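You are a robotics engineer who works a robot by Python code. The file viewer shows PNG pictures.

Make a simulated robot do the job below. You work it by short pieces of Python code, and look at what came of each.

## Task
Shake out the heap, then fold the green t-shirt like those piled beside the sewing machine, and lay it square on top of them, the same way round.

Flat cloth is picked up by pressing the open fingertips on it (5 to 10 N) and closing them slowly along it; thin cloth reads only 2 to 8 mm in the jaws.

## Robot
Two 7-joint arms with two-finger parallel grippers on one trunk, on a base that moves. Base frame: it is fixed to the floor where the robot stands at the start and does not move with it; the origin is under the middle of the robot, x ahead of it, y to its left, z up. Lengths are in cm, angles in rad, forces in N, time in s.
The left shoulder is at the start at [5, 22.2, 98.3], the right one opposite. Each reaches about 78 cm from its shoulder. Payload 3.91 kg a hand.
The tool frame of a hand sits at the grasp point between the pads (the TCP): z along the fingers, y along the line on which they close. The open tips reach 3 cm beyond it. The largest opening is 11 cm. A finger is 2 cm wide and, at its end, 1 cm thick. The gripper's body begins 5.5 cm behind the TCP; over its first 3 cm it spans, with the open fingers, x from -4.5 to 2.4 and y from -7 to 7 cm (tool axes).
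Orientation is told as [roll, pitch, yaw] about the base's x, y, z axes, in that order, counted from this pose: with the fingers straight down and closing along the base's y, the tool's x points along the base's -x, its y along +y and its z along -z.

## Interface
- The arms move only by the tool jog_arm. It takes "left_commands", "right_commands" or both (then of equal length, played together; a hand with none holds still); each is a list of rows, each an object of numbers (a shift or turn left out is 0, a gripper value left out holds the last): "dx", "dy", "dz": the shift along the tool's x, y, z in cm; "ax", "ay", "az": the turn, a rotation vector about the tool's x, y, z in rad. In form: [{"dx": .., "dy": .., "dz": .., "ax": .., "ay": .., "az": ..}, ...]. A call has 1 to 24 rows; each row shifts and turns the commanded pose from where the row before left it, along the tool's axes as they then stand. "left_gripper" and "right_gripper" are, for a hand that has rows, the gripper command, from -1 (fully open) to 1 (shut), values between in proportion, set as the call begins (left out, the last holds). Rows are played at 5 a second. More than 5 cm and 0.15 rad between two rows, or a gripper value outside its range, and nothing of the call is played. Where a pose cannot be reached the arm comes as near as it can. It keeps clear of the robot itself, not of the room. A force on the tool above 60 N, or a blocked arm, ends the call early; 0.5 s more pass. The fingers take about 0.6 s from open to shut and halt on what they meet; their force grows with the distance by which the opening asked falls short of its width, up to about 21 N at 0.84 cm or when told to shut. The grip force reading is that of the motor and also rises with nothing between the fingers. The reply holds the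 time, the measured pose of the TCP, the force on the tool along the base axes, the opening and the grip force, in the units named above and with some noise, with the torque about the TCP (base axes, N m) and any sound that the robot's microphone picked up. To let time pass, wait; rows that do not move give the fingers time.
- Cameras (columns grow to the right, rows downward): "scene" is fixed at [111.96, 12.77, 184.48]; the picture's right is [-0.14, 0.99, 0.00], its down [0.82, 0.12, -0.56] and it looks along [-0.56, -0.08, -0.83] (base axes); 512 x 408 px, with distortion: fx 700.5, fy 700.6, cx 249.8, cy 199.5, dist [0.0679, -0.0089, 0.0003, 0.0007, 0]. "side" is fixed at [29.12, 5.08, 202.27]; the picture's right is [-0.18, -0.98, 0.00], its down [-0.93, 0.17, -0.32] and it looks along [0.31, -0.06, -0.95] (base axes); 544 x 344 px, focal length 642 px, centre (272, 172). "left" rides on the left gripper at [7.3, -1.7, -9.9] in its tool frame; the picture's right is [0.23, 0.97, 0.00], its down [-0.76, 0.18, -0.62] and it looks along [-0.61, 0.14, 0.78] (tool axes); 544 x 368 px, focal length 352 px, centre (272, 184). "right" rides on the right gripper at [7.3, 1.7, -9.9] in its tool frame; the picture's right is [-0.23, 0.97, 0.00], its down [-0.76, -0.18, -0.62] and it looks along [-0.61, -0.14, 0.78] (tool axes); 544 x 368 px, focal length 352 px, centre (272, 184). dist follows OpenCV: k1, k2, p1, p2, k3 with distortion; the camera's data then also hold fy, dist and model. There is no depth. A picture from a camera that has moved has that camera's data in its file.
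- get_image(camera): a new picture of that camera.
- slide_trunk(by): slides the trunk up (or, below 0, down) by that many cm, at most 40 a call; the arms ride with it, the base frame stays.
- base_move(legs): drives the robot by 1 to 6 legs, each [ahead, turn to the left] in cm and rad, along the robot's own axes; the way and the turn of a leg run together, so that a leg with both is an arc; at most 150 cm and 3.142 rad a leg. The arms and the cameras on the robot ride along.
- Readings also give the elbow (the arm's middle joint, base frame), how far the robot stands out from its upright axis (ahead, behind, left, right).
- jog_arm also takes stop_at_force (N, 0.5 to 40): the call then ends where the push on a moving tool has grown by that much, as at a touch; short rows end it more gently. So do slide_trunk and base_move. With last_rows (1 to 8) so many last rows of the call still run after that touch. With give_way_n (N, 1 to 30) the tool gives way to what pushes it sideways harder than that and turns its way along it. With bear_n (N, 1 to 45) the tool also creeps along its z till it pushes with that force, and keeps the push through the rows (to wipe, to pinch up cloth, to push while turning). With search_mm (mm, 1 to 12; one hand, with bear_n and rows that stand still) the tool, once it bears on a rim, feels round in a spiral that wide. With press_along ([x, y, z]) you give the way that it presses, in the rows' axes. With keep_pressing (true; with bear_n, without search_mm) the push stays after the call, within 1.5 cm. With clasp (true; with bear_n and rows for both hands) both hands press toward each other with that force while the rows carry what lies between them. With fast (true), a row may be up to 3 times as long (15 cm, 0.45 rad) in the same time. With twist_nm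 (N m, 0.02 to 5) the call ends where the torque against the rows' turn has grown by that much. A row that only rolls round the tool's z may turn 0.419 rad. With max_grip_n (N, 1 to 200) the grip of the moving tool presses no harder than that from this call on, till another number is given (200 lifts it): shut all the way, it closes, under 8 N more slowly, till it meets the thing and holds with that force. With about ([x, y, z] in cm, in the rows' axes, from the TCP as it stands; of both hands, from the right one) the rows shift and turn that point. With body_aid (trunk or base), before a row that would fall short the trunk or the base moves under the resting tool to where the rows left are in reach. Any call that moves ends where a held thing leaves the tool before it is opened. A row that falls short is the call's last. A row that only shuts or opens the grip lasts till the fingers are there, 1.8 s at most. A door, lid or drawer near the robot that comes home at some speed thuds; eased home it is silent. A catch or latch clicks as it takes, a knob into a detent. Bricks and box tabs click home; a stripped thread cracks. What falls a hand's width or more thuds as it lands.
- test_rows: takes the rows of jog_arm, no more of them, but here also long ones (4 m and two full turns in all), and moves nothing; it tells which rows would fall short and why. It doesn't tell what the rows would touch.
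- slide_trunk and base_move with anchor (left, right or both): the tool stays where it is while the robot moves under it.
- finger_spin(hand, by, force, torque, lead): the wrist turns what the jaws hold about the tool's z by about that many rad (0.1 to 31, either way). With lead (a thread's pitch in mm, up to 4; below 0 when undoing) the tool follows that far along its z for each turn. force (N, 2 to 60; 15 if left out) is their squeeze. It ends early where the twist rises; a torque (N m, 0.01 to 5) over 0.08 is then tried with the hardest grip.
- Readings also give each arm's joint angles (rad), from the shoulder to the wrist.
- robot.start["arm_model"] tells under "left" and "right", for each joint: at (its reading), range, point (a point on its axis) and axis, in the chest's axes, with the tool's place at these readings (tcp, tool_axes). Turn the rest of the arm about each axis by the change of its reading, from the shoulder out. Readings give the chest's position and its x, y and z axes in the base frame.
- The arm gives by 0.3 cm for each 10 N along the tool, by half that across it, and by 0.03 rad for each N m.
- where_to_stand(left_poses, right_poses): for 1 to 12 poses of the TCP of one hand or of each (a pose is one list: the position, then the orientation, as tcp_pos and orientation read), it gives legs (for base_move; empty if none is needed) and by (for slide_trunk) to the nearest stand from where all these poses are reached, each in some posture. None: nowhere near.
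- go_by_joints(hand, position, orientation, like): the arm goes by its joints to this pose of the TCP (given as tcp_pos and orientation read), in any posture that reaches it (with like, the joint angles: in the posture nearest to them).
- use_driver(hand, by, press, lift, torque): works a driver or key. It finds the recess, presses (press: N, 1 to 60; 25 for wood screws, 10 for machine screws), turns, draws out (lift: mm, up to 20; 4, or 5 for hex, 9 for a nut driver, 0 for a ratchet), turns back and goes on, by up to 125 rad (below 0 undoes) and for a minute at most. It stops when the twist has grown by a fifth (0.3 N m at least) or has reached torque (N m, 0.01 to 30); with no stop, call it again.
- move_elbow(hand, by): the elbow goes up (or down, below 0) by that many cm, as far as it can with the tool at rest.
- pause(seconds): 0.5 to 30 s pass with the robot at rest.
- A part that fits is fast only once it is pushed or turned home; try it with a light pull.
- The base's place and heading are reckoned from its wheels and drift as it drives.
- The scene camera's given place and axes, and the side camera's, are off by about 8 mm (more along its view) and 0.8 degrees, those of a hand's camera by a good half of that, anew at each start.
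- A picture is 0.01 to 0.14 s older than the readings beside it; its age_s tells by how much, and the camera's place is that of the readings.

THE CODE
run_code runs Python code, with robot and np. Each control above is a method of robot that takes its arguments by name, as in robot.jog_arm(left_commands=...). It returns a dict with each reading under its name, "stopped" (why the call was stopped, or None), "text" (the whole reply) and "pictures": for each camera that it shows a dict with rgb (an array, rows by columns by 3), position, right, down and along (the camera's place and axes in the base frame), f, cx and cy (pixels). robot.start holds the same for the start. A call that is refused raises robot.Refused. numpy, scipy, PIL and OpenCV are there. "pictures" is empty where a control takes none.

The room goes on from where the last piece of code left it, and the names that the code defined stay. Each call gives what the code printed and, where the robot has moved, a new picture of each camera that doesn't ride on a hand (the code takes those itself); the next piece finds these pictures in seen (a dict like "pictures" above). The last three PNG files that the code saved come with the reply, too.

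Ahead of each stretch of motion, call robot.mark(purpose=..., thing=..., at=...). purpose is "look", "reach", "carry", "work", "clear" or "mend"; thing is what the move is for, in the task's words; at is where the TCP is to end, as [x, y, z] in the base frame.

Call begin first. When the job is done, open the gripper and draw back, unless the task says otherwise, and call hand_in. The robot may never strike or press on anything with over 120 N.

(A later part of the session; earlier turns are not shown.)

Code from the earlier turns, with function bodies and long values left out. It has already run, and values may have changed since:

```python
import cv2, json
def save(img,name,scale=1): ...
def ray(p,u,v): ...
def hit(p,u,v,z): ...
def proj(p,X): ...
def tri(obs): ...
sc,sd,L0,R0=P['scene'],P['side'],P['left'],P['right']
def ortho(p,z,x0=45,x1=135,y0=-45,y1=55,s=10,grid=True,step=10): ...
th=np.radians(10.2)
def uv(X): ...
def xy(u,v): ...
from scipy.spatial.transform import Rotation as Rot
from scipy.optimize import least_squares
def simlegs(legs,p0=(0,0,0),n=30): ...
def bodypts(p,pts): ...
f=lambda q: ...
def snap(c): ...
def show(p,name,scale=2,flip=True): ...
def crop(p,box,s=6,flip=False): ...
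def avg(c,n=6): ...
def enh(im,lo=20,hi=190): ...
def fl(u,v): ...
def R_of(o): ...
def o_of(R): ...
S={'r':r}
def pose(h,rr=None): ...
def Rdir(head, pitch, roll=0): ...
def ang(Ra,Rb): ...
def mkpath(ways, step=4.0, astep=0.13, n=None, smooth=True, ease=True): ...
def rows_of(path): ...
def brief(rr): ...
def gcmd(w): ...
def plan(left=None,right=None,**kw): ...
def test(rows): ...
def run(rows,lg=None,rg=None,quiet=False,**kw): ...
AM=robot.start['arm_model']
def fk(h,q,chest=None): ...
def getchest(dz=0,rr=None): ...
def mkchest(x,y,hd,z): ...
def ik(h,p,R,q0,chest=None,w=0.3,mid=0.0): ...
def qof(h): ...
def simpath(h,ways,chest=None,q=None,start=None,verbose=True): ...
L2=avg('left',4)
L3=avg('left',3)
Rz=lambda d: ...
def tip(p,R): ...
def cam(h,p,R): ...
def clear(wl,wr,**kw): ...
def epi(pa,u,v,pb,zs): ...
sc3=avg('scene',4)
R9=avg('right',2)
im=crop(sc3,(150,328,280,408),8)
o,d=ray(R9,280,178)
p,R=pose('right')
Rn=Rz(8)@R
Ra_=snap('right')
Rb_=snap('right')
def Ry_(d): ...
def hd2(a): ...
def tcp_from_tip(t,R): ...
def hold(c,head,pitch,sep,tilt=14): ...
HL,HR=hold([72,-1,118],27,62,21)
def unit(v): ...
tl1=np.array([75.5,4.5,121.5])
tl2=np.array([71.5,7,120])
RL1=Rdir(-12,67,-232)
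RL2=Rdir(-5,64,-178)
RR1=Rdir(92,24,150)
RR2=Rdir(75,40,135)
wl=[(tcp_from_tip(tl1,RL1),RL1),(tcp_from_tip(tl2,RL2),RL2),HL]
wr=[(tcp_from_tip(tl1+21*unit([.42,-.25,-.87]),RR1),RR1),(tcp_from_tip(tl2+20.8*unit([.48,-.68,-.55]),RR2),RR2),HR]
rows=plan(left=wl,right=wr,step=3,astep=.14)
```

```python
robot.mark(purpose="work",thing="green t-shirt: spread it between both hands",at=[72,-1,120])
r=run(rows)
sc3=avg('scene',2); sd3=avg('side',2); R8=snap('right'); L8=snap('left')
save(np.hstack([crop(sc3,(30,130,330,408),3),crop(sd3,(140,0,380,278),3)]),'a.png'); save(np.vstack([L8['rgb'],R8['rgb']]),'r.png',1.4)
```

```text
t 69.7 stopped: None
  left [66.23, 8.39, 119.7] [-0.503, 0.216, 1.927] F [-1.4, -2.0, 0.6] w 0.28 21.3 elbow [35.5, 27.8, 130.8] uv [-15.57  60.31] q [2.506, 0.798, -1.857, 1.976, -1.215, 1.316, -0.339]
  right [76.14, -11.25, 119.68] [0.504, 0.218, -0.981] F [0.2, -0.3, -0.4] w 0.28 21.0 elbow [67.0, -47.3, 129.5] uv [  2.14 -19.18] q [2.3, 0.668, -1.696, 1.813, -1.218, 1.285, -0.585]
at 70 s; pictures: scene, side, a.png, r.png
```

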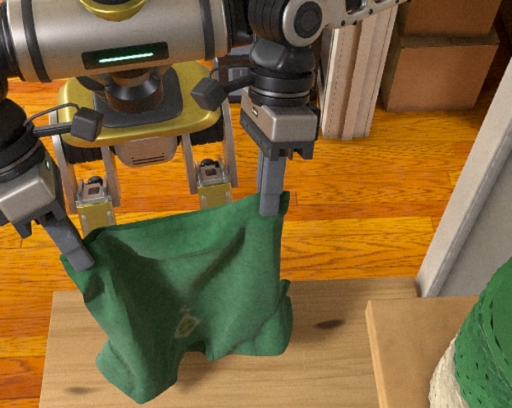

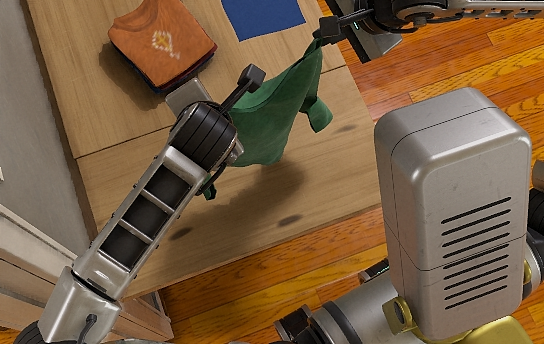

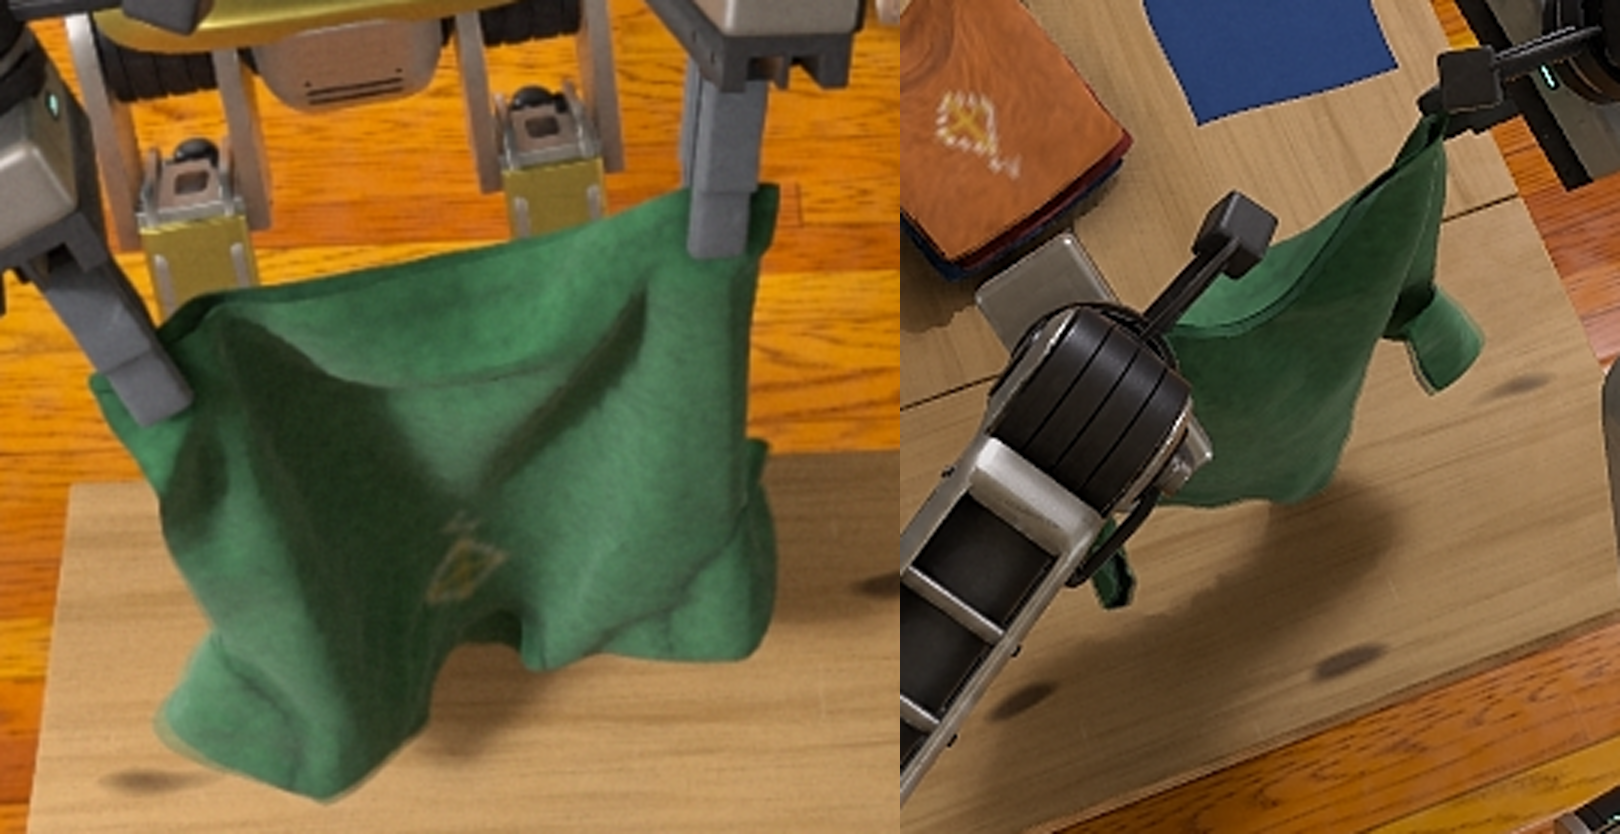

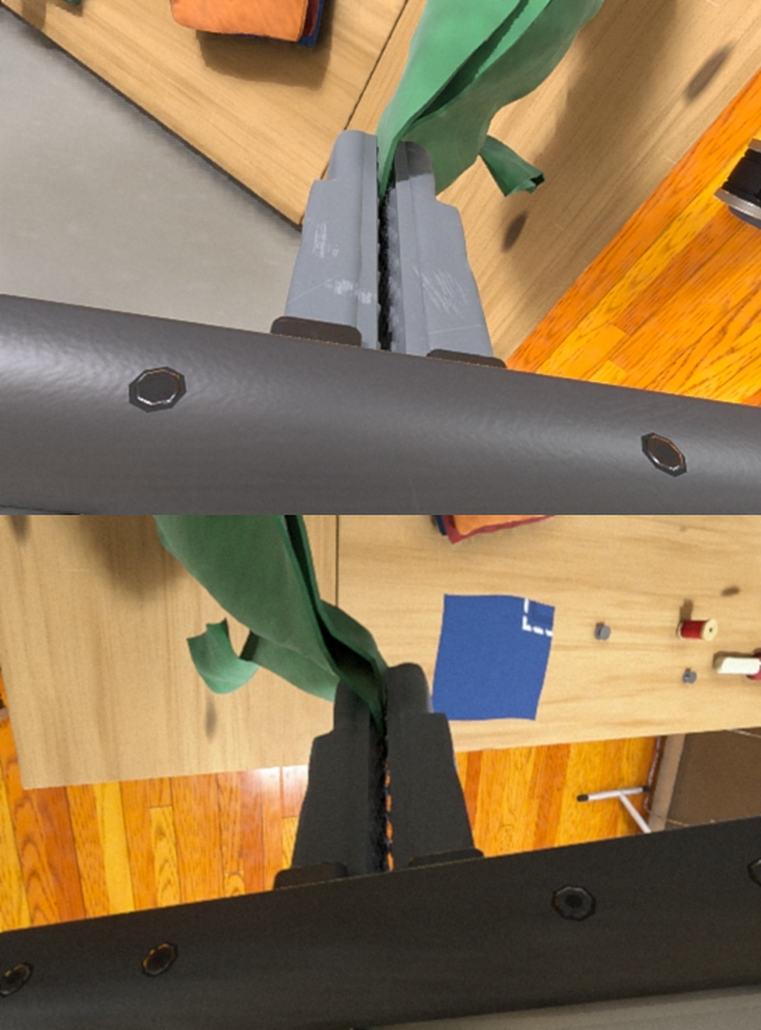

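```python
for a in [(140,403),(283,352),(210,360),(177,381)]:
    print(a,[hit(sc3,*a,z) for z in (82,85,88)])
print('print',[hit(sc3,185,325,z) for z in (92,95)])
print('sleeve R',tri([(sd3,318,131),(R8,157,127)]), tri([(sd3,333,118),(R8,175,105)]))
print('collar',tri([(sc3,205,341),(sd3,247,167)]),tri([(sc3,182,352),(sd3,276,166)]))
# pile
Lp=[p for p in (L2,L3)]
save(np.hstack([ortho(sd,82.5,x0=85,x1=120,y0=-2,y1=33,s=20,step=5),ortho(L2,82.5,x0=85,x1=120,y0=-2,y1=33,s=20,step=5)]),'a.png')
```

```text
(140, 403) [array([80.98, -8.08, 82.  ]), array([81.89, -7.47, 85.  ]), array([82.79, -6.86, 88.  ])]
(283, 352) [array([70.18, 11.8 , 82.  ]), array([71.4 , 11.83, 85.  ]), array([72.62, 11.86, 88.  ])]
(210, 360) [array([73.06,  0.93, 82.  ]), array([74.2 ,  1.28, 85.  ]), array([75.34,  1.62, 88.  ])]
(177, 381) [array([76.99, -3.38, 82.  ]), array([78.01, -2.91, 85.  ]), array([79.03, -2.44, 88.  ])]
print [array([72.27, -2.35, 92.  ]), array([73.56, -1.86, 95.  ])]
sleeve R (array([ 78.4 , -14.78,  74.99]), [0.78, 0.78]) (array([ 77.05, -13.38,  87.33]), [2.51, 2.51])
collar (array([70.53,  1.14, 83.29]), [1.36, 1.36]) (array([71.1 , -3.78, 78.66]), [0.31, 0.31])
at 70 s; pictures: a.png
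```

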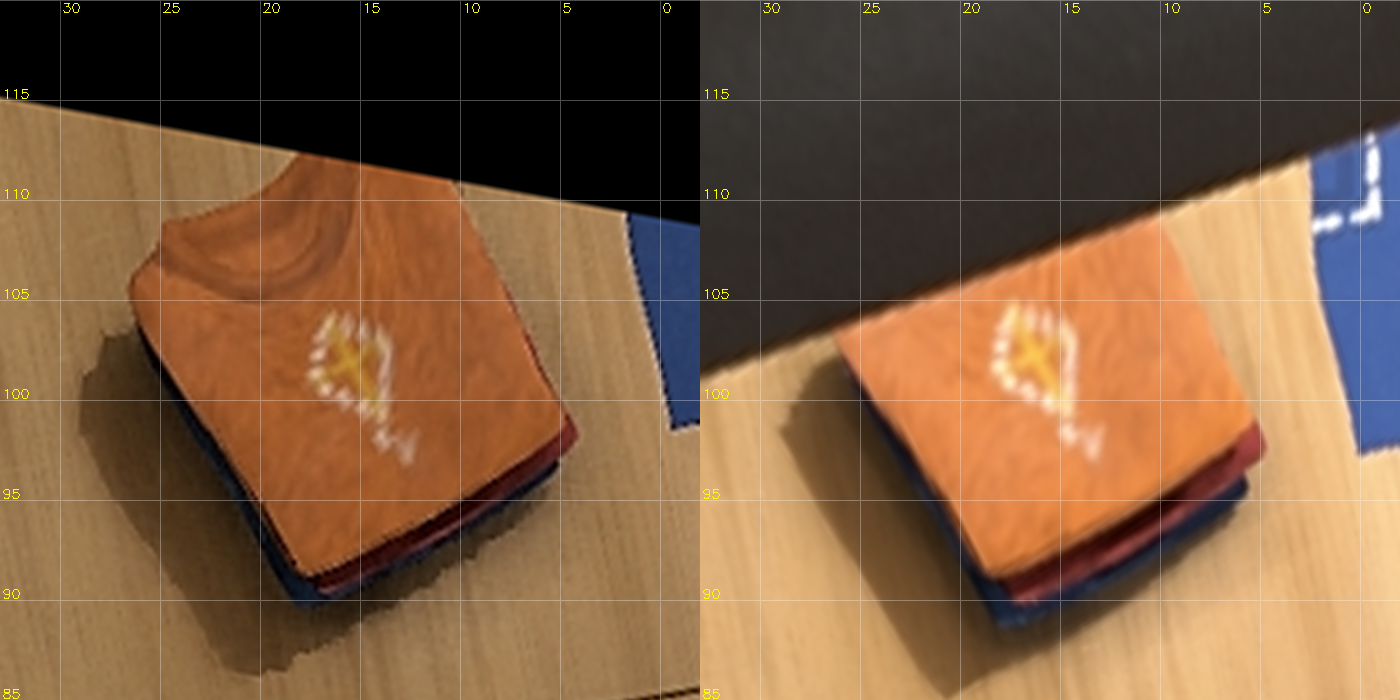

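```python
robot.mark(purpose="work",thing="green t-shirt: shake it out",at=[73,-1,121])
HL,HR=hold([73,-0.5,119],27,68,22.5,tilt=10)
clear([HL],[HR]); simpath('left',[HL,(HL[0]+[3.5,1.8,9],HL[1])])
r=run(plan(left=[HL],right=[HR],step=1.0))
sc3=snap('scene')
dv=np.array([3.5,1.8,9.0])
rows={}
for h in ('left','right'):
    R=pose(h)[1]; d=R.T@dv
    up=dict(zip(['dx','dy','dz'],d.round(3).tolist())); dn=dict(zip(['dx','dy','dz'],(-d).round(3).tolist()))
    rows[h]=[up,{},dn,{}]*3
t=test(rows)
save(crop(sc3,(30,130,330,408),3),'a.png')
```

```text
tips [21.  22.5]
cams [12.7 12.3]
   left [ 67.08   9.5  120.83] err 0.0 0.00 q [ 2.49  0.72 -1.86  1.81 -1.12  1.44 -0.42] elbow [ 37.18  26.6  131.69] uv [-14.13  58.83]
   left [ 70.58  11.3  129.83] err 0.0 0.00 q [ 2.51  0.55 -1.81  1.36 -1.05  1.63 -0.65] elbow [ 39.86  22.87 134.28] uv [-12.15  54.68]
t 71.1 stopped: None
  left [67.06, 9.48, 120.85] [-0.387, 0.16, 1.977] F [-1.7, -1.6, -1.4] w 0.28 21.5 elbow [37.2, 26.6, 131.7] uv [-14.11  58.83] q [2.487, 0.723, -1.859, 1.81, -1.122, 1.443, -0.424]
  right [77.59, -11.25, 120.8] [0.389, 0.159, -1.035] F [2.5, 1.2, -0.1] w 0.28 20.7 elbow [67.0, -44.7, 130.9] uv [  2.6  -16.62] q [2.323, 0.571, -1.733, 1.632, -1.129, 1.415, -0.663]
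12 rows: every row is in reach
at 71 s; pictures: scene, side, a.png
```

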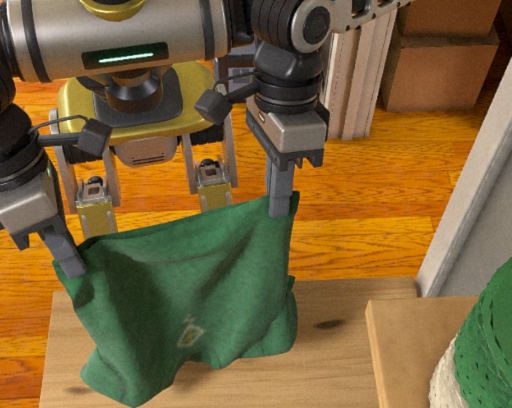

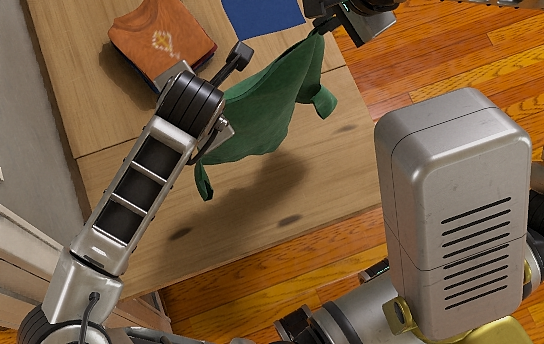

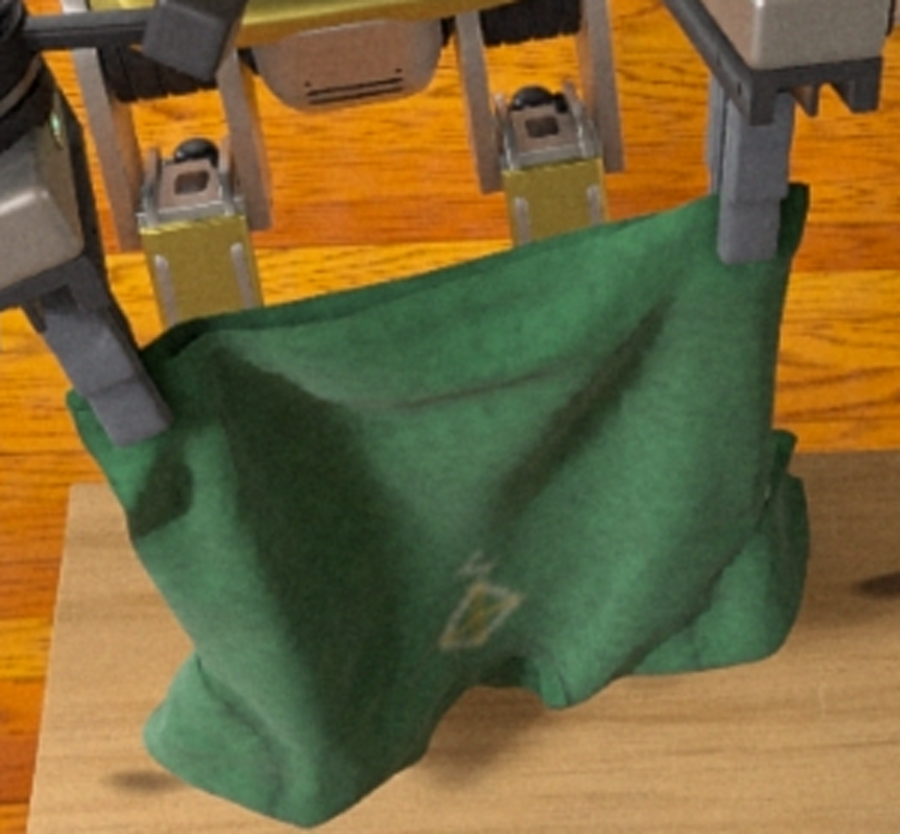

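```python
r=run(rows,fast=True)
S['r']=robot.pause(seconds=1.0)
sc3=snap('scene'); sd3=snap('side')
save(np.hstack([crop(sc3,(30,130,330,408),3),crop(sd3,(140,0,380,278),3)]),'a.png')
```

```text
t 77.3 stopped: None
  left [66.99, 9.47, 120.87] [-0.389, 0.162, 1.977] F [-0.5, -1.6, 1.1] w 0.28 21.1 elbow [37.1, 26.5, 131.7] uv [-14.22  58.75] q [2.494, 0.723, -1.862, 1.81, -1.119, 1.44, -0.424]
  right [77.59, -11.23, 120.77] [0.391, 0.16, -1.035] F [0.8, -0.2, -1.1] w 0.28 20.9 elbow [67.0, -44.7, 130.9] uv [  2.6  -16.62] q [2.323, 0.571, -1.733, 1.632, -1.127, 1.414, -0.663]
at 79 s; pictures: scene, side, a.png
```

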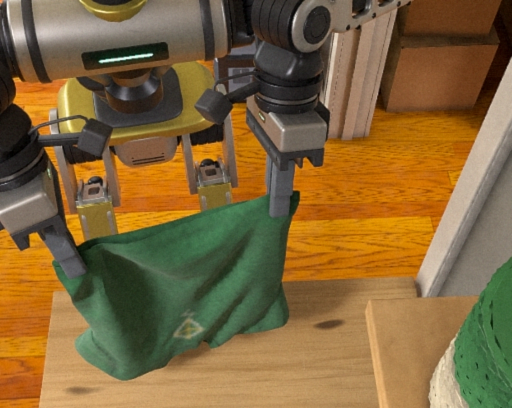

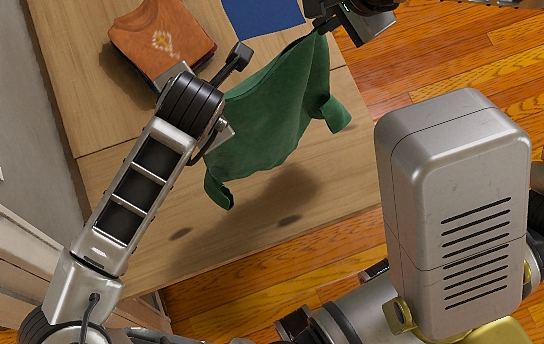

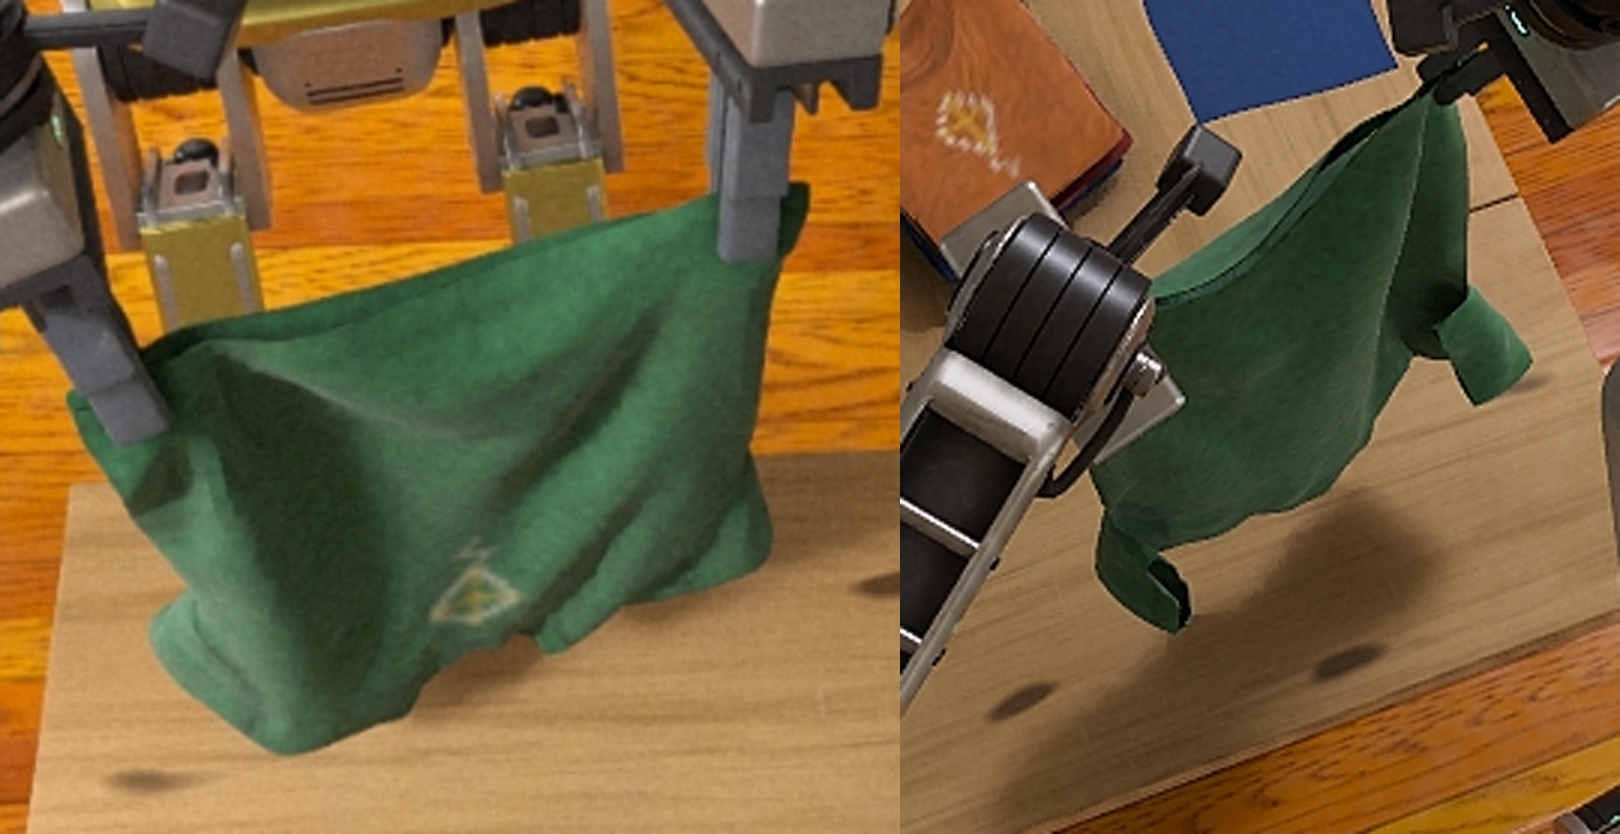

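```python
thd=np.degrees(th)
def W(u,v,z): return np.r_[xy(u,v),z]
def hold2(c,head,pl,pr_,sep,tl,tr):
    l=hd2(head+90)
    RL=Rdir(head,pl,-90)@Ry_(tl); RR=Rdir(head,pr_,90)@Ry_(tr)
    return (tcp_from_tip(np.array(c)+l*sep/2,RL),RL),(tcp_from_tip(np.array(c)-l*sep/2,RR),RR)
ax=97
adir=hd2(ax+thd)
col=W(22,5.5,0)
def layway():
    ws=[]
    ws.append(hold2(W(19.5,14,118),68,82,78,22.7,14,4))
    for s,z,pl,pr_,tl,tr in [(-2.5,114,100,90,20,0),(3,108,100,90,18,0),(20,92,100,90,12,0),(33,80.5,105,90,8,-3),(37.5,77.3,108,90,8,-5)]:
        ws.append(hold2(col+adir*s+[0,0,z],ax+thd,pl,pr_,22.7,tl,tr))
    return [w[0] for w in ws],[w[1] for w in ws]
wl,wr=layway()
bp=np.array(S['r']['robot x, y, heading']); print(bp)
e=simlegs([[6.5,0.28]],bp)[-1]; print(e,uv(e))
ch=mkchest(e[0]+.15,e[1],np.degrees(e[2]),S['r']['chest position'][2])
ql=ik('left',*pose('left'),qof('left'),ch); qr=ik('right',*pose('right'),qof('right'),ch)
print(ql[0],uv(ql[3][3]),qr[0])
simpath('left',wl,ch,ql[0]); simpath('right',wr,ch,qr[0]); clear(wl,wr)
```

```text
[ 31.74 -18.14   0.34]
[ 37.49 -15.16   0.62] [-21.21  17.68]
[ 2.46  0.49 -1.73  1.8  -1.03  1.34 -0.44] [-15.37  58.38] [ 2.54  1.   -1.72  2.06 -1.1   1.61 -0.36]
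   left [ 67.14  -7.39 119.92] err 0.0 0.00 q [ 2.65 -0.   -1.73  1.6  -0.72  1.31  0.47] elbow [ 41.7   12.54 139.32] uv [-12.16  44.19]
   left [ 71.33 -25.13 115.85] err 2.0 0.09 q [ 2.6  -0.37 -1.57  1.4  -0.88  1.09  1.48] elbow [ 47.45   3.54 136.45] uv [-8.1  34.32]
   left [ 69.76 -19.85 109.87] err 0.8 0.03 q [ 2.47 -0.35 -1.63  1.55 -1.01  1.08  1.57] elbow [ 49.73   5.98 134.55] uv [-5.43 36.32]
   left [64.92 -3.54 93.93] err 0.0 0.00 q [ 2.28 -0.04 -2.12  2.12 -1.4   0.62  1.69] elbow [ 49.55  16.86 131.68] uv [-3.67 47.05]
   left [61.16  9.08 82.41] err 0.0 0.00 q [ 1.99  0.28 -2.54  2.13 -1.86  0.38  1.58] elbow [ 46.9   27.31 123.42] uv [-4.44 57.81]
   left [59.8  13.48 79.18] err 0.0 0.00 q [ 1.84  0.51 -2.54  2.06 -1.82  0.39  1.27] elbow [ 42.26  31.92 118.76] uv [-8.18 63.16]
   right [ 88.71 -16.26 119.95] err 0.0 0.00 q [ 2.34  1.05 -1.74  1.61 -1.09  1.84 -1.49] elbow [ 78.79 -43.73 124.48] uv [ 14.37 -17.76]
   right [ 93.76 -18.52 116.  ] err 0.0 0.00 q [ 2.23  0.99 -1.78  1.46 -1.25  1.95 -2.33] elbow [ 80.19 -41.44 123.84] uv [ 16.16 -15.75]
   right [ 92.13 -13.27 110.  ] err 0.0 0.00 q [ 2.11  0.94 -1.81  1.58 -1.25  1.77 -2.19] elbow [ 81.44 -39.33 122.69] uv [ 17.76 -13.9 ]
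   right [87.11  2.97 94.  ] err 0.0 0.00 q [ 1.77  0.5  -1.88  1.45 -1.37  1.39 -1.93] elbow [ 83.61 -25.27 117.91] uv [22.39 -0.44]
   right [83.16 15.36 82.5 ] err 0.0 0.00 q [ 1.49  0.02 -1.92  0.9  -1.46  1.23 -1.94] elbow [ 77.99 -12.1  110.3 ] uv [19.19 13.51]
   right [81.77 19.64 79.29] err 0.0 0.00 q [ 1.37 -0.23 -1.93  0.5  -1.47  1.21 -2.06] elbow [ 72.36  -7.26 106.93] uv [14.5  19.28]
tips [22.6 22.4 22.2 22.2 22.3 22.5 22.6 22.7 22.4 22.2 22.3 22.5 22.7 22.7
 22.7 22.7 22.7 22.7 22.7 22.7 22.7 22.7 22.7 22.7 22.7 22.7 22.7 22.7]
cams [12.3 12.1 11.9 11.8 11.9 12.  12.1 12.2 12.1 12.  12.1 12.4 12.7 12.8
 12.5 12.3 12.1 11.8 11.6 11.4 11.1 10.9 10.6 10.3 10.   9.8  9.7  9.6]
at 79 s; pictures: none, as the robot has not moved
```

```python
def frame_clear(e):
    u,v=uv(e)
    d1=np.hypot(max(-1.5-u,0),max(62-v,0)) if (u<-1.5 or v<62) else 0
    return d1-6.5
def ik_el(h,p,R,q0,ch,want):
    lo,hi=np.array(AM[h]['range']).T; lo=lo+.05;hi=hi-.05
    q0=np.clip(q0,lo+1e-3,hi-1e-3)
    def f(q):
        P_,RR,pts=fk(h,q,ch)
        return np.r_[5*(P_-p),100*Rot.from_matrix(RR@R.T).as_rotvec(),0.05*(pts[3]-want)]
    s=least_squares(f,q0,bounds=(lo,hi),max_nfev=100)
    P_,RR,pts=fk(h,s.x,ch); return s.x,np.linalg.norm(P_-p),pts[3]
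def chuv(u,v,hd,z): 
    x,y=xy(u,v); return mkchest(x,y,hd+thd,z)
for stand in [(-21.2,17.7,25),(-24,16.5,28),(-20,10,25)]:
  for z in (100,106,113):
    ch=chuv(*stand,z); s=''
    for u,v in [(4,41),(12,41),(20,42),(28,42)]:
        q,e,el=ik_el('left',W(u,v,78),Rdir(100,90,-90),np.array([2.2,.3,-2.2,1.9,-1.3,.8,1.]),ch,W(-10,35,150))
        s+=' | err %.1f clr %.1f z %.0f q3 %.2f'%(e,frame_clear(el),el[2],q[2])
    print(stand,z,s)
```

```text
(-21.2, 17.7, 25) 100  | err 0.0 clr 3.8 z 119 q3 -2.52 | err 0.0 clr 4.3 z 118 q3 -2.52 | err 0.0 clr 5.3 z 114 q3 -2.52 | err 0.0 clr 8.7 z 108 q3 -2.52
(-21.2, 17.7, 25) 106  | err 0.0 clr 0.3 z 120 q3 -2.52 | err 0.0 clr 2.5 z 119 q3 -2.52 | err 0.0 clr 4.6 z 116 q3 -2.52 | err 0.0 clr 8.6 z 110 q3 -2.52
(-21.2, 17.7, 25) 113  | err 0.0 clr -1.8 z 120 q3 -2.52 | err 0.0 clr 1.6 z 120 q3 -2.52 | err 0.0 clr 4.4 z 117 q3 -2.52 | err 0.0 clr 9.5 z 111 q3 -2.52
(-24, 16.5, 28) 100  | err 0.0 clr 7.3 z 119 q3 -2.52 | err 0.0 clr 7.3 z 116 q3 -2.52 | err 0.0 clr 8.0 z 112 q3 -2.52 | err 0.0 clr 13.1 z 102 q3 -2.52
(-24, 16.5, 28) 106  | err 0.0 clr 4.2 z 120 q3 -2.52 | err 0.0 clr 5.4 z 118 q3 -2.52 | err 0.0 clr 7.2 z 113 q3 -2.52 | err 0.1 clr 14.6 z 102 q3 -2.25
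(-24, 16.5, 28) 113  | err 0.0 clr 1.9 z 120 q3 -2.52 | err 0.0 clr 4.2 z 119 q3 -2.52 | err 0.0 clr 7.2 z 115 q3 -2.52 | err 0.9 clr 15.3 z 105 q3 -2.05
(-20, 10, 25) 100  | err 0.0 clr 7.1 z 115 q3 -2.52 | err 0.0 clr 5.9 z 115 q3 -2.52 | err 0.0 clr 7.5 z 113 q3 -2.52 | err 0.0 clr 11.7 z 108 q3 -2.52
(-20, 10, 25) 106  | err 0.0 clr 4.3 z 117 q3 -2.52 | err 0.0 clr 4.2 z 117 q3 -2.52 | err 0.0 clr 7.0 z 115 q3 -2.52 | err 0.0 clr 11.8 z 110 q3 -2.52
(-20, 10, 25) 113  | err 0.0 clr 2.2 z 118 q3 -2.52 | err 0.0 clr 3.5 z 119 q3 -2.52 | err 0.0 clr 7.1 z 117 q3 -2.52 | err 0.0 clr 12.7 z 111 q3 -2.52
at 79 s; pictures: none, as the robot has not moved
```

```python
ax=-3
adir=hd2(ax+thd); col=W(0,20.5,0)
def layway():
    ws=[hold2(W(6,23,116),17,80,80,22.7,10,4)]
    for s,z,pl,pr_,tl,tr in [(-2.5,112,92,92,8,2),(-2,106.5,92,92,8,2),(8,104,88,88,8,2),(16,97.5,82,84,8,2),(24,87.5,76,80,8,2),(30.5,79.5,72,78,8,2),(34,77.6,70,76,8,2)]:
        ws.append(hold2(col+adir*s+[0,0,z],ax+thd,pl,pr_,22.8,tl,tr))
    return [w[0] for w in ws],[w[1] for w in ws]
def simpath(h,ways,chest=None,q=None,start=None,verbose=True):
    q=qof(h) if q is None else q
    st=start or fk(h,q,chest)[:2]
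    for p,R in ways:
        pa=mkpath({h:[st,(np.array(p,float),R)]},step=4.8,astep=.145,ease=False)[h]; me=0;ma=0;mc=99
        for pp,RR in pa[1:]:
            q,e,a,pts=ik(h,pp,RR,q,chest); me=max(me,e);ma=max(ma,a);mc=min(mc,frame_clear(pts[3]))
        st=(np.array(p,float),R)
        if verbose: print('  ',h,uv(p),round(p[2],1),'err %.1f %.2f'%(me,ma),'q',q,'elbow uv',uv(pts[3]),round(pts[3][2]),'clr %.1f'%mc)
    return q
wl,wr=layway()
simpath('left',wl); simpath('right',wr); clear(wl,wr)
rows=plan(left=wl,right=wr,step=4); t=test(rows)
```

```text
left [ 4.28 34.57] 117.9 err 0.0 0.00 q [ 2.49  0.81 -1.8   1.99 -0.9   1.5  -0.46] elbow uv [-15.58  60.58] 130 clr 7.2
   left [-1.82 32.29] 114.0 err 0.0 0.00 q [ 2.44  0.79 -1.78  2.13 -0.74  1.51 -0.48] elbow uv [-14.45  60.31] 130 clr 6.6
   left [-1.32 32.26] 108.5 err 0.0 0.00 q [ 2.35  0.8  -1.86  2.24 -0.88  1.38 -0.46] elbow uv [-13.19  60.79] 128 clr 5.3
   left [ 8.53 31.75] 106.0 err 0.0 0.00 q [ 2.21  0.65 -1.93  1.96 -1.04  1.31 -0.61] elbow uv [-8.39 58.04] 127 clr 1.4
   left [16.31 31.34] 99.5 err 0.0 0.00 q [ 2.04  0.54 -2.01  1.77 -1.23  1.13 -0.68] elbow uv [-4.24 55.74] 124 clr 0.3
   left [24.1  30.93] 89.4 err 0.0 0.00 q [ 1.79  0.38 -2.08  1.47 -1.4   0.9  -0.77] elbow uv [ 0.14 52.19] 118 clr 0.9
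   left [30.46 30.6 ] 81.4 err 0.0 0.00 q [ 1.54  0.21 -2.07  1.04 -1.4   0.78 -0.97] elbow uv [ 2.53 47.43] 111 clr 4.6
   left [33.89 30.42] 79.5 err 0.0 0.00 q [ 1.43  0.09 -2.01  0.74 -1.35  0.79 -1.16] elbow uv [ 3.03 43.89] 108 clr 11.6
   right [ 7.02 11.55] 118.0 err 0.0 0.00 q [ 2.48  0.62 -1.74  1.96 -0.91  1.54 -0.24] elbow uv [ -0.53 -18.45] 133 clr 72.9
   right [-3.03  9.17] 114.0 err 0.0 0.00 q [ 2.55  0.69 -1.73  2.24 -0.66  1.47  0.1 ] elbow uv [ -2.31 -20.4 ] 133 clr 74.7
   right [-2.53  9.15] 108.5 err 0.0 0.00 q [ 2.47  0.68 -1.82  2.36 -0.81  1.33  0.14] elbow uv [ -0.64 -20.05] 132 clr 75.6
   right [7.32 8.63] 106.0 err 0.0 0.00 q [ 2.34  0.7  -1.97  2.16 -1.05  1.34 -0.06] elbow uv [  1.61 -20.09] 129 clr 75.6
   right [15.17  8.22] 99.5 err 0.0 0.00 q [ 2.17  0.66 -2.1   2.01 -1.3   1.21 -0.16] elbow uv [  4.55 -18.75] 126 clr 74.2
   right [23.02  7.81] 89.5 err 0.0 0.00 q [ 1.92  0.56 -2.21  1.74 -1.51  1.01 -0.25] elbow uv [  8.11 -15.83] 121 clr 71.3
   right [29.44  7.47] 81.5 err 0.0 0.00 q [ 1.68  0.45 -2.22  1.37 -1.53  0.88 -0.42] elbow uv [ 10.2  -12.34] 115 clr 67.8
   right [32.87  7.29] 79.5 err 0.0 0.00 q [ 1.59  0.39 -2.2   1.18 -1.51  0.85 -0.53] elbow uv [ 10.62 -10.58] 113 clr 66.1
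tips [22.6 22.6 22.6 22.7 22.7 22.7 22.8 22.8 22.8 22.8 22.8 22.8 22.8 22.8
 22.8 22.8 22.8 22.8 22.8 22.8 22.8 22.8]
cams [12.3 12.1 11.8 11.4 11.1 10.8 10.5 10.4 10.4 10.4 10.4 10.4 10.4 10.4
 10.4 10.4 10.4 10.4 10.4 10.5 10.5 10.5]
21 rows: every row is in reach
at 81 s; pictures: scene, side
```

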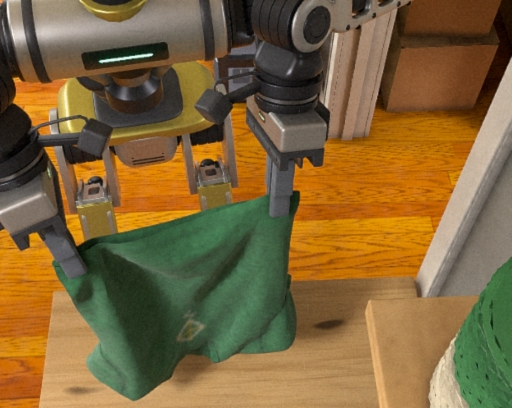

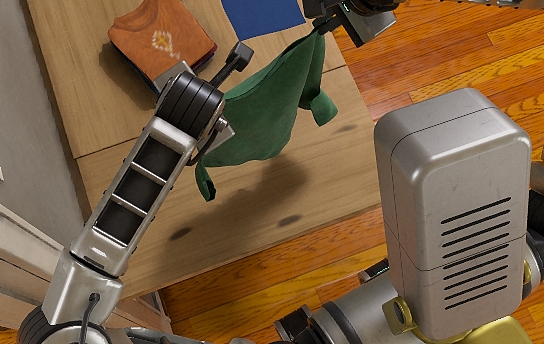

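```python
p,R=pose('left'); q0=qof('left'); el0=fk('left',q0)[2][3]; print(el0)
lo,hi=np.array(AM['left']['range']).T
for dz in (4,6,8):
    def f(q):
        P_,RR,pts=fk('left',q); return np.r_[5*(P_-p),100*Rot.from_matrix(RR@R.T).as_rotvec(),pts[3][2]-el0[2]-dz]
    s=least_squares(f,q0,bounds=(lo+.02,hi-.02)); print(dz,s.x,s.cost)
    simpath('left',wl,q=s.x)
```

```text
[ 37.09  26.56 131.68]
4 [ 2.73  0.63 -2.18  1.81 -0.93  1.26 -0.54] 5.3620055589554325e-27
   left [ 4.28 34.57] 117.9 err 0.0 0.00 q [ 2.75  0.73 -2.12  1.99 -0.75  1.35 -0.6 ] elbow uv [-19.05  58.46] 134 clr 11.0
   left [-1.82 32.29] 114.0 err 0.0 0.00 q [ 2.7   0.72 -2.07  2.13 -0.62  1.38 -0.65] elbow uv [-17.91  58.28] 134 clr 10.3
   left [-1.32 32.26] 108.5 err 0.0 0.00 q [ 2.62  0.71 -2.15  2.24 -0.74  1.23 -0.61] elbow uv [-16.12  58.46] 133 clr 8.5
   left [ 8.53 31.75] 106.0 err 0.0 0.00 q [ 2.42  0.56 -2.19  1.96 -0.86  1.14 -0.74] elbow uv [-10.3   55.49] 132 clr 4.4
   left [16.31 31.34] 99.5 err 0.0 0.00 q [ 2.22  0.43 -2.26  1.77 -1.02  0.95 -0.79] elbow uv [-5.1  52.99] 129 clr 3.2
   left [24.1  30.93] 89.4 err 0.0 0.00 q [ 1.93  0.28 -2.32  1.47 -1.16  0.73 -0.84] elbow uv [ 0.34 49.55] 122 clr 3.7
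   left [30.46 30.6 ] 81.4 err 0.0 0.00 q [ 1.64  0.14 -2.29  1.04 -1.16  0.67 -1.02] elbow uv [ 3.07 45.77] 114 clr 7.1
   left [33.89 30.42] 79.5 err 0.0 0.00 q [ 1.49  0.05 -2.22  0.74 -1.11  0.71 -1.2 ] elbow uv [ 3.44 42.93] 110 clr 12.6
6 [ 2.84  0.56 -2.34  1.81 -0.81  1.17 -0.62] 9.141196663515114e-26
   left [ 4.28 34.57] 117.9 err 0.0 0.00 q [ 2.87  0.67 -2.27  1.99 -0.66  1.27 -0.69] elbow uv [-20.87  56.7 ] 136 clr 13.3
   left [-1.82 32.29] 114.0 err 0.0 0.00 q [ 2.82  0.66 -2.22  2.13 -0.54  1.32 -0.74] elbow uv [-19.74  56.62] 136 clr 12.5
   left [-1.32 32.26] 108.5 err 0.0 0.00 q [ 2.74  0.64 -2.29  2.24 -0.65  1.15 -0.72] elbow uv [-17.7   56.58] 135 clr 10.6
   left [ 8.53 31.75] 106.0 err 0.0 0.00 q [ 2.52  0.49 -2.32  1.96 -0.75  1.06 -0.83] elbow uv [-11.28  53.63] 134 clr 6.4
   left [16.31 31.34] 99.5 err 0.0 0.00 q [ 2.3   0.36 -2.38  1.77 -0.89  0.86 -0.86] elbow uv [-5.56 51.09] 131 clr 5.1
   left [24.1  30.93] 89.4 err 0.0 0.00 q [ 2.    0.21 -2.44  1.47 -1.01  0.65 -0.91] elbow uv [ 0.38 47.82] 124 clr 5.6
   left [30.46 30.6 ] 81.4 err 0.0 0.00 q [ 1.68  0.1  -2.41  1.04 -1.01  0.61 -1.07] elbow uv [ 3.27 44.68] 115 clr 8.6
   left [33.89 30.42] 79.5 err 0.0 0.00 q [ 1.53  0.02 -2.33  0.74 -0.97  0.67 -1.24] elbow uv [ 3.62 42.27] 111 clr 13.2
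8 [ 2.95  0.45 -2.5   1.81 -0.65  1.07 -0.74] 1.5876317774229946e-26
   left [ 4.28 34.57] 117.9 err 0.0 0.00 q [ 2.94  0.62 -2.37  1.99 -0.59  1.23 -0.76] elbow uv [-21.99  55.33] 138 clr 15.0
   left [-1.82 32.29] 114.0 err 0.0 0.00 q [ 2.89  0.61 -2.3   2.13 -0.48  1.28 -0.81] elbow uv [-20.89  55.35] 137 clr 14.0
   left [-1.32 32.26] 108.5 err 0.0 0.00 q [ 2.81  0.59 -2.37  2.24 -0.58  1.1  -0.79] elbow uv [-18.68  55.16] 137 clr 12.0
   left [ 8.53 31.75] 106.0 err 0.0 0.00 q [ 2.58  0.44 -2.39  1.96 -0.67  1.02 -0.89] elbow uv [-11.88  52.28] 136 clr 7.7
   left [16.31 31.34] 99.5 err 0.0 0.00 q [ 2.35  0.31 -2.45  1.77 -0.8   0.81 -0.92] elbow uv [-5.85 49.77] 132 clr 6.5
   left [24.1  30.93] 89.4 err 0.0 0.00 q [ 2.03  0.17 -2.51  1.47 -0.9   0.61 -0.96] elbow uv [ 0.37 46.66] 125 clr 6.9
   left [30.46 30.6 ] 81.4 err 0.0 0.00 q [ 1.7   0.07 -2.47  1.04 -0.91  0.58 -1.11] elbow uv [ 3.38 43.94] 116 clr 9.7
   left [33.89 30.42] 79.5 err 0.0 0.00 q [ 1.55 -0.   -2.41  0.74 -0.88  0.65 -1.26] elbow uv [ 3.71 41.81] 111 clr 13.7
at 81 s; pictures: none, as the robot has not moved
```

```python
robot.mark(purpose="work",thing="green t-shirt: lay it flat, print down",at=W(33.5,19,79.5).round(1).tolist())
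S['r']=robot.move_elbow(hand='left',by=6); brief(S['r'])
rows=plan(left=wl[:4],right=wr[:4],step=3.2); t=test(rows)
r=run(rows)
sc3=snap('scene'); sd3=snap('side'); R8=snap('right'); L8=snap('left')
save(np.hstack([crop(sc3,(30,130,330,408),3),crop(sd3,(180,60,420,338),3)]),'a.png'); save(np.vstack([L8['rgb'],R8['rgb']]),'r.png',1.4)
```

```text
t 82.1 stopped: None
  left [67.01, 9.47, 120.86] [-0.389, 0.161, 1.976] F [-0.6, -0.1, -0.8] w 0.28 20.9 elbow [33.2, 21.7, 137.4] uv [-18.91  54.71] q [2.819, 0.574, -2.309, 1.815, -0.843, 1.18, -0.6]
  right [77.57, -11.24, 120.83] [0.393, 0.159, -1.035] F [1.2, 0.1, 0.2] w 0.28 21.0 elbow [67.0, -44.7, 131.0] uv [  2.6  -16.62] q [2.323, 0.571, -1.735, 1.635, -1.129, 1.412, -0.661]
14 rows: every row is in reach
t 85.6 stopped: None
  left [64.3, 3.98, 105.91] [-0.035, 0.138, 1.691] F [-0.9, -1.5, -0.6] w 0.28 20.7 elbow [42.1, 25.2, 130.5] uv [-9.53 56.58] q [2.34, 0.599, -2.094, 1.96, -0.939, 1.203, -0.682]
  right [67.23, -19.04, 105.97] [0.031, 0.03, -1.443] F [-0.7, 0.0, -1.2] w 0.28 20.3 elbow [66.9, -48.2, 129.1] uv [  1.88 -20.05] q [2.32, 0.7, -1.957, 2.162, -1.061, 1.358, -0.056]
at 86 s; pictures: scene, side, a.png, r.png
```

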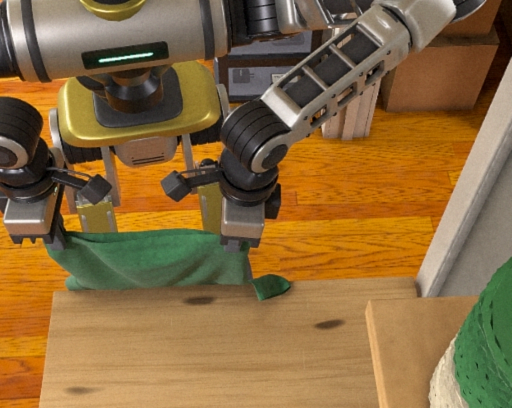

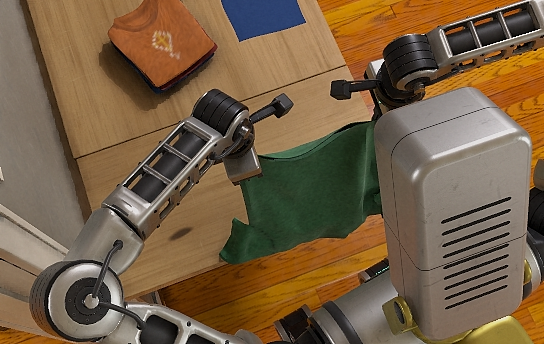

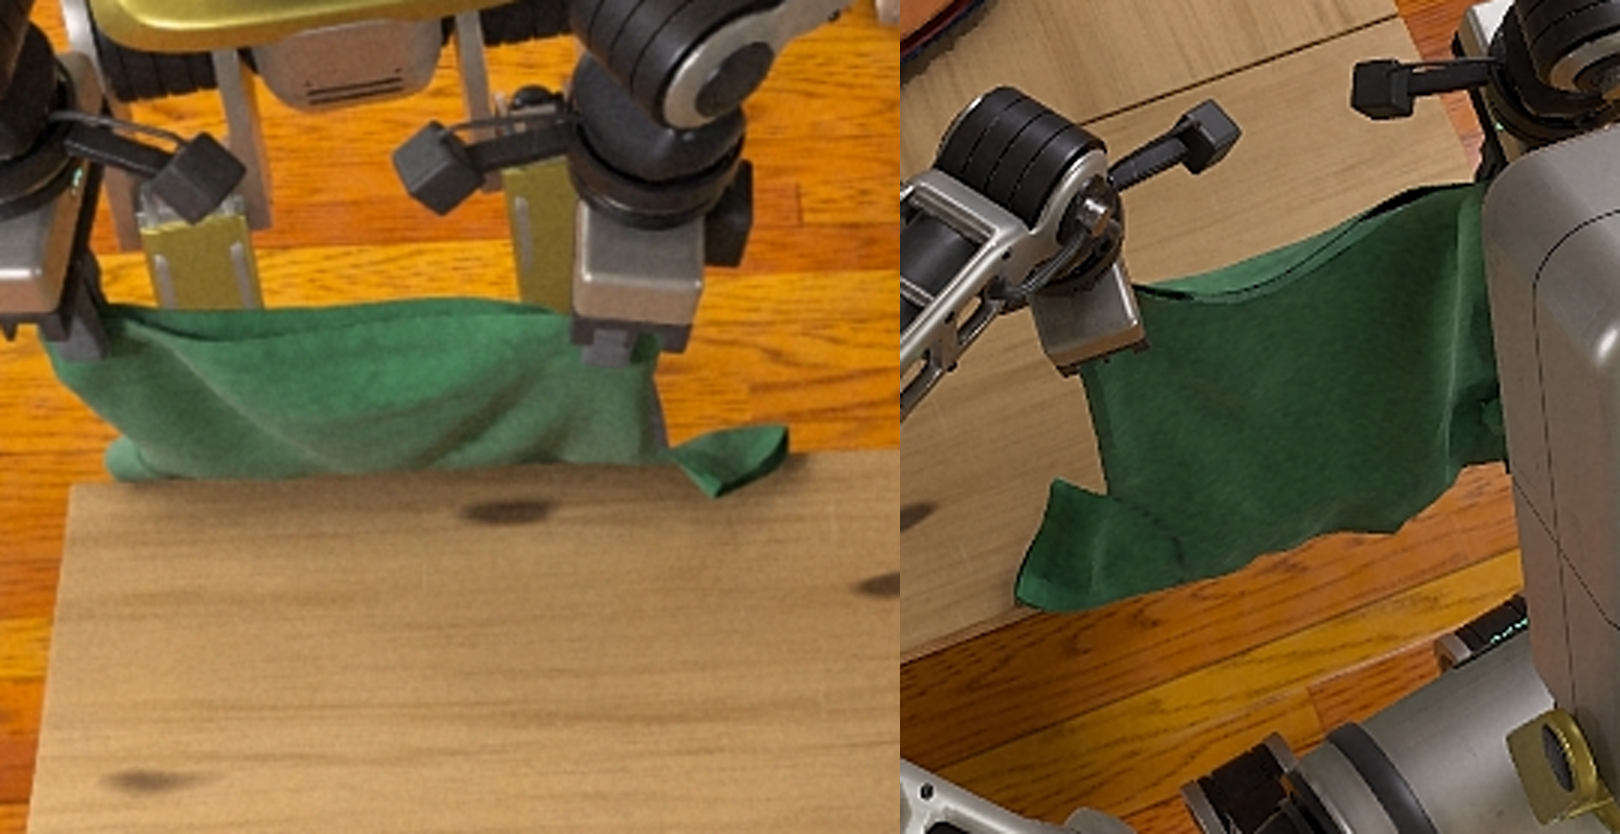

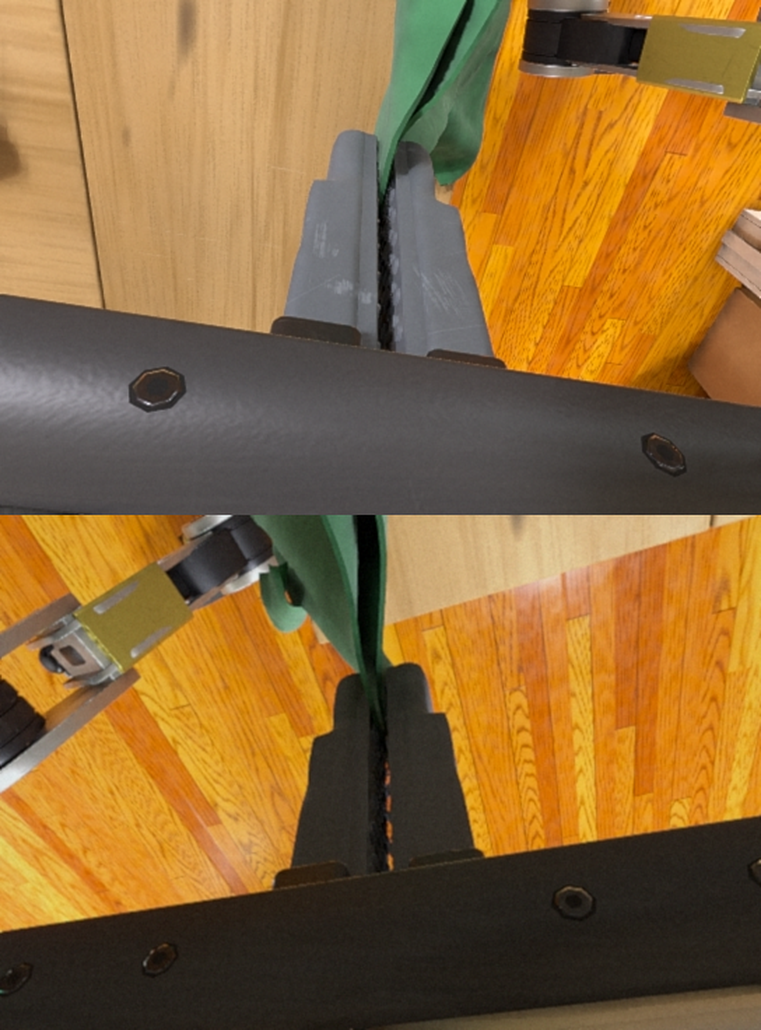

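```python
S['r']=robot.move_elbow(hand='left',by=5); brief(S['r'])
ws=[hold2(col+adir*s+[0,0,z],ax+thd,pl,pr_,23.2,tl,tr) for s,z,pl,pr_,tl,tr in [(16,97.5,82,84,5,2),(24,87.5,76,80,5,2),(29.5,80.5,72,78,5,2)]]
wl2,wr2=[w[0] for w in ws],[w[1] for w in ws]
simpath('left',wl2)
r=run(plan(left=wl2[:1],right=wr2[:1],step=3.2)); c=frame_clear(r['left_elbow']); print('clear',c)
if c>3 and not r['stopped']:
    r=run(plan(left=wl2[1:],right=wr2[1:],step=3.2)); print(frame_clear(r['left_elbow']))
sc3=snap('scene'); sd3=snap('side')
save(np.hstack([crop(sc3,(30,130,330,408),3),crop(sd3,(180,30,420,308),3)]),'a.png')
```

```text
t 87.5 stopped: None
  left [64.29, 4.0, 105.92] [-0.035, 0.138, 1.691] F [-0.5, -0.7, -0.3] w 0.28 20.5 elbow [40.7, 20.7, 135.6] uv [-11.71  52.4 ] q [2.567, 0.443, -2.384, 1.96, -0.684, 1.016, -0.88]
  right [67.21, -19.01, 105.98] [0.031, 0.03, -1.443] F [-0.9, 0.7, -0.7] w 0.28 20.6 elbow [66.9, -48.2, 129.2] uv [  1.88 -20.05] q [2.321, 0.7, -1.955, 2.162, -1.059, 1.356, -0.054]
   left [16.32 31.44] 99.5 err 0.0 0.00 q [ 2.36  0.28 -2.45  1.77 -0.82  0.83 -0.88] elbow uv [-5.69 48.8 ] 133 clr 6.9
   left [24.1  31.03] 89.4 err 0.0 0.00 q [ 2.04  0.13 -2.53  1.47 -0.94  0.62 -0.9 ] elbow uv [ 0.53 45.61] 125 clr 7.9
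   left [29.46 30.75] 82.4 err 0.0 0.00 q [ 1.77  0.05 -2.53  1.13 -0.97  0.57 -0.99] elbow uv [ 3.25 43.46] 118 clr 10.9
t 89.2 stopped: None
  left [72.08, 5.02, 99.45] [-0.145, 0.089, 1.681] F [-1.3, -1.6, 1.0] w 0.28 20.7 elbow [47.6, 22.5, 128.4] uv [-4.6  52.95] q [2.187, 0.431, -2.208, 1.766, -1.103, 1.011, -0.723]
  right [75.03, -18.22, 99.48] [0.106, 0.038, -1.436] F [-1.0, -0.7, 0.8] w 0.28 21.0 elbow [69.4, -46.8, 125.9] uv [  4.59 -19.11] q [2.152, 0.675, -2.086, 2.012, -1.312, 1.223, -0.166]
clear 3.064205395854433
t 91.3 stopped: None
  left [84.94, 6.76, 82.37] [-0.312, 0.08, 1.669] F [-1.9, -1.4, -0.5] w 0.28 21.0 elbow [55.7, 18.2, 113.8] uv [ 2.61 47.28] q [1.623, 0.197, -2.175, 1.136, -1.4, 0.766, -0.862]
  right [88.18, -16.6, 82.51] [0.211, 0.035, -1.438] F [-0.1, -0.1, -0.1] w 0.28 21.1 elbow [73.6, -40.7, 115.0] uv [  9.8  -13.85] q [1.67, 0.503, -2.152, 1.447, -1.611, 0.935, -0.374]
8.215714931592046
at 92 s; pictures: scene, side, a.png
```

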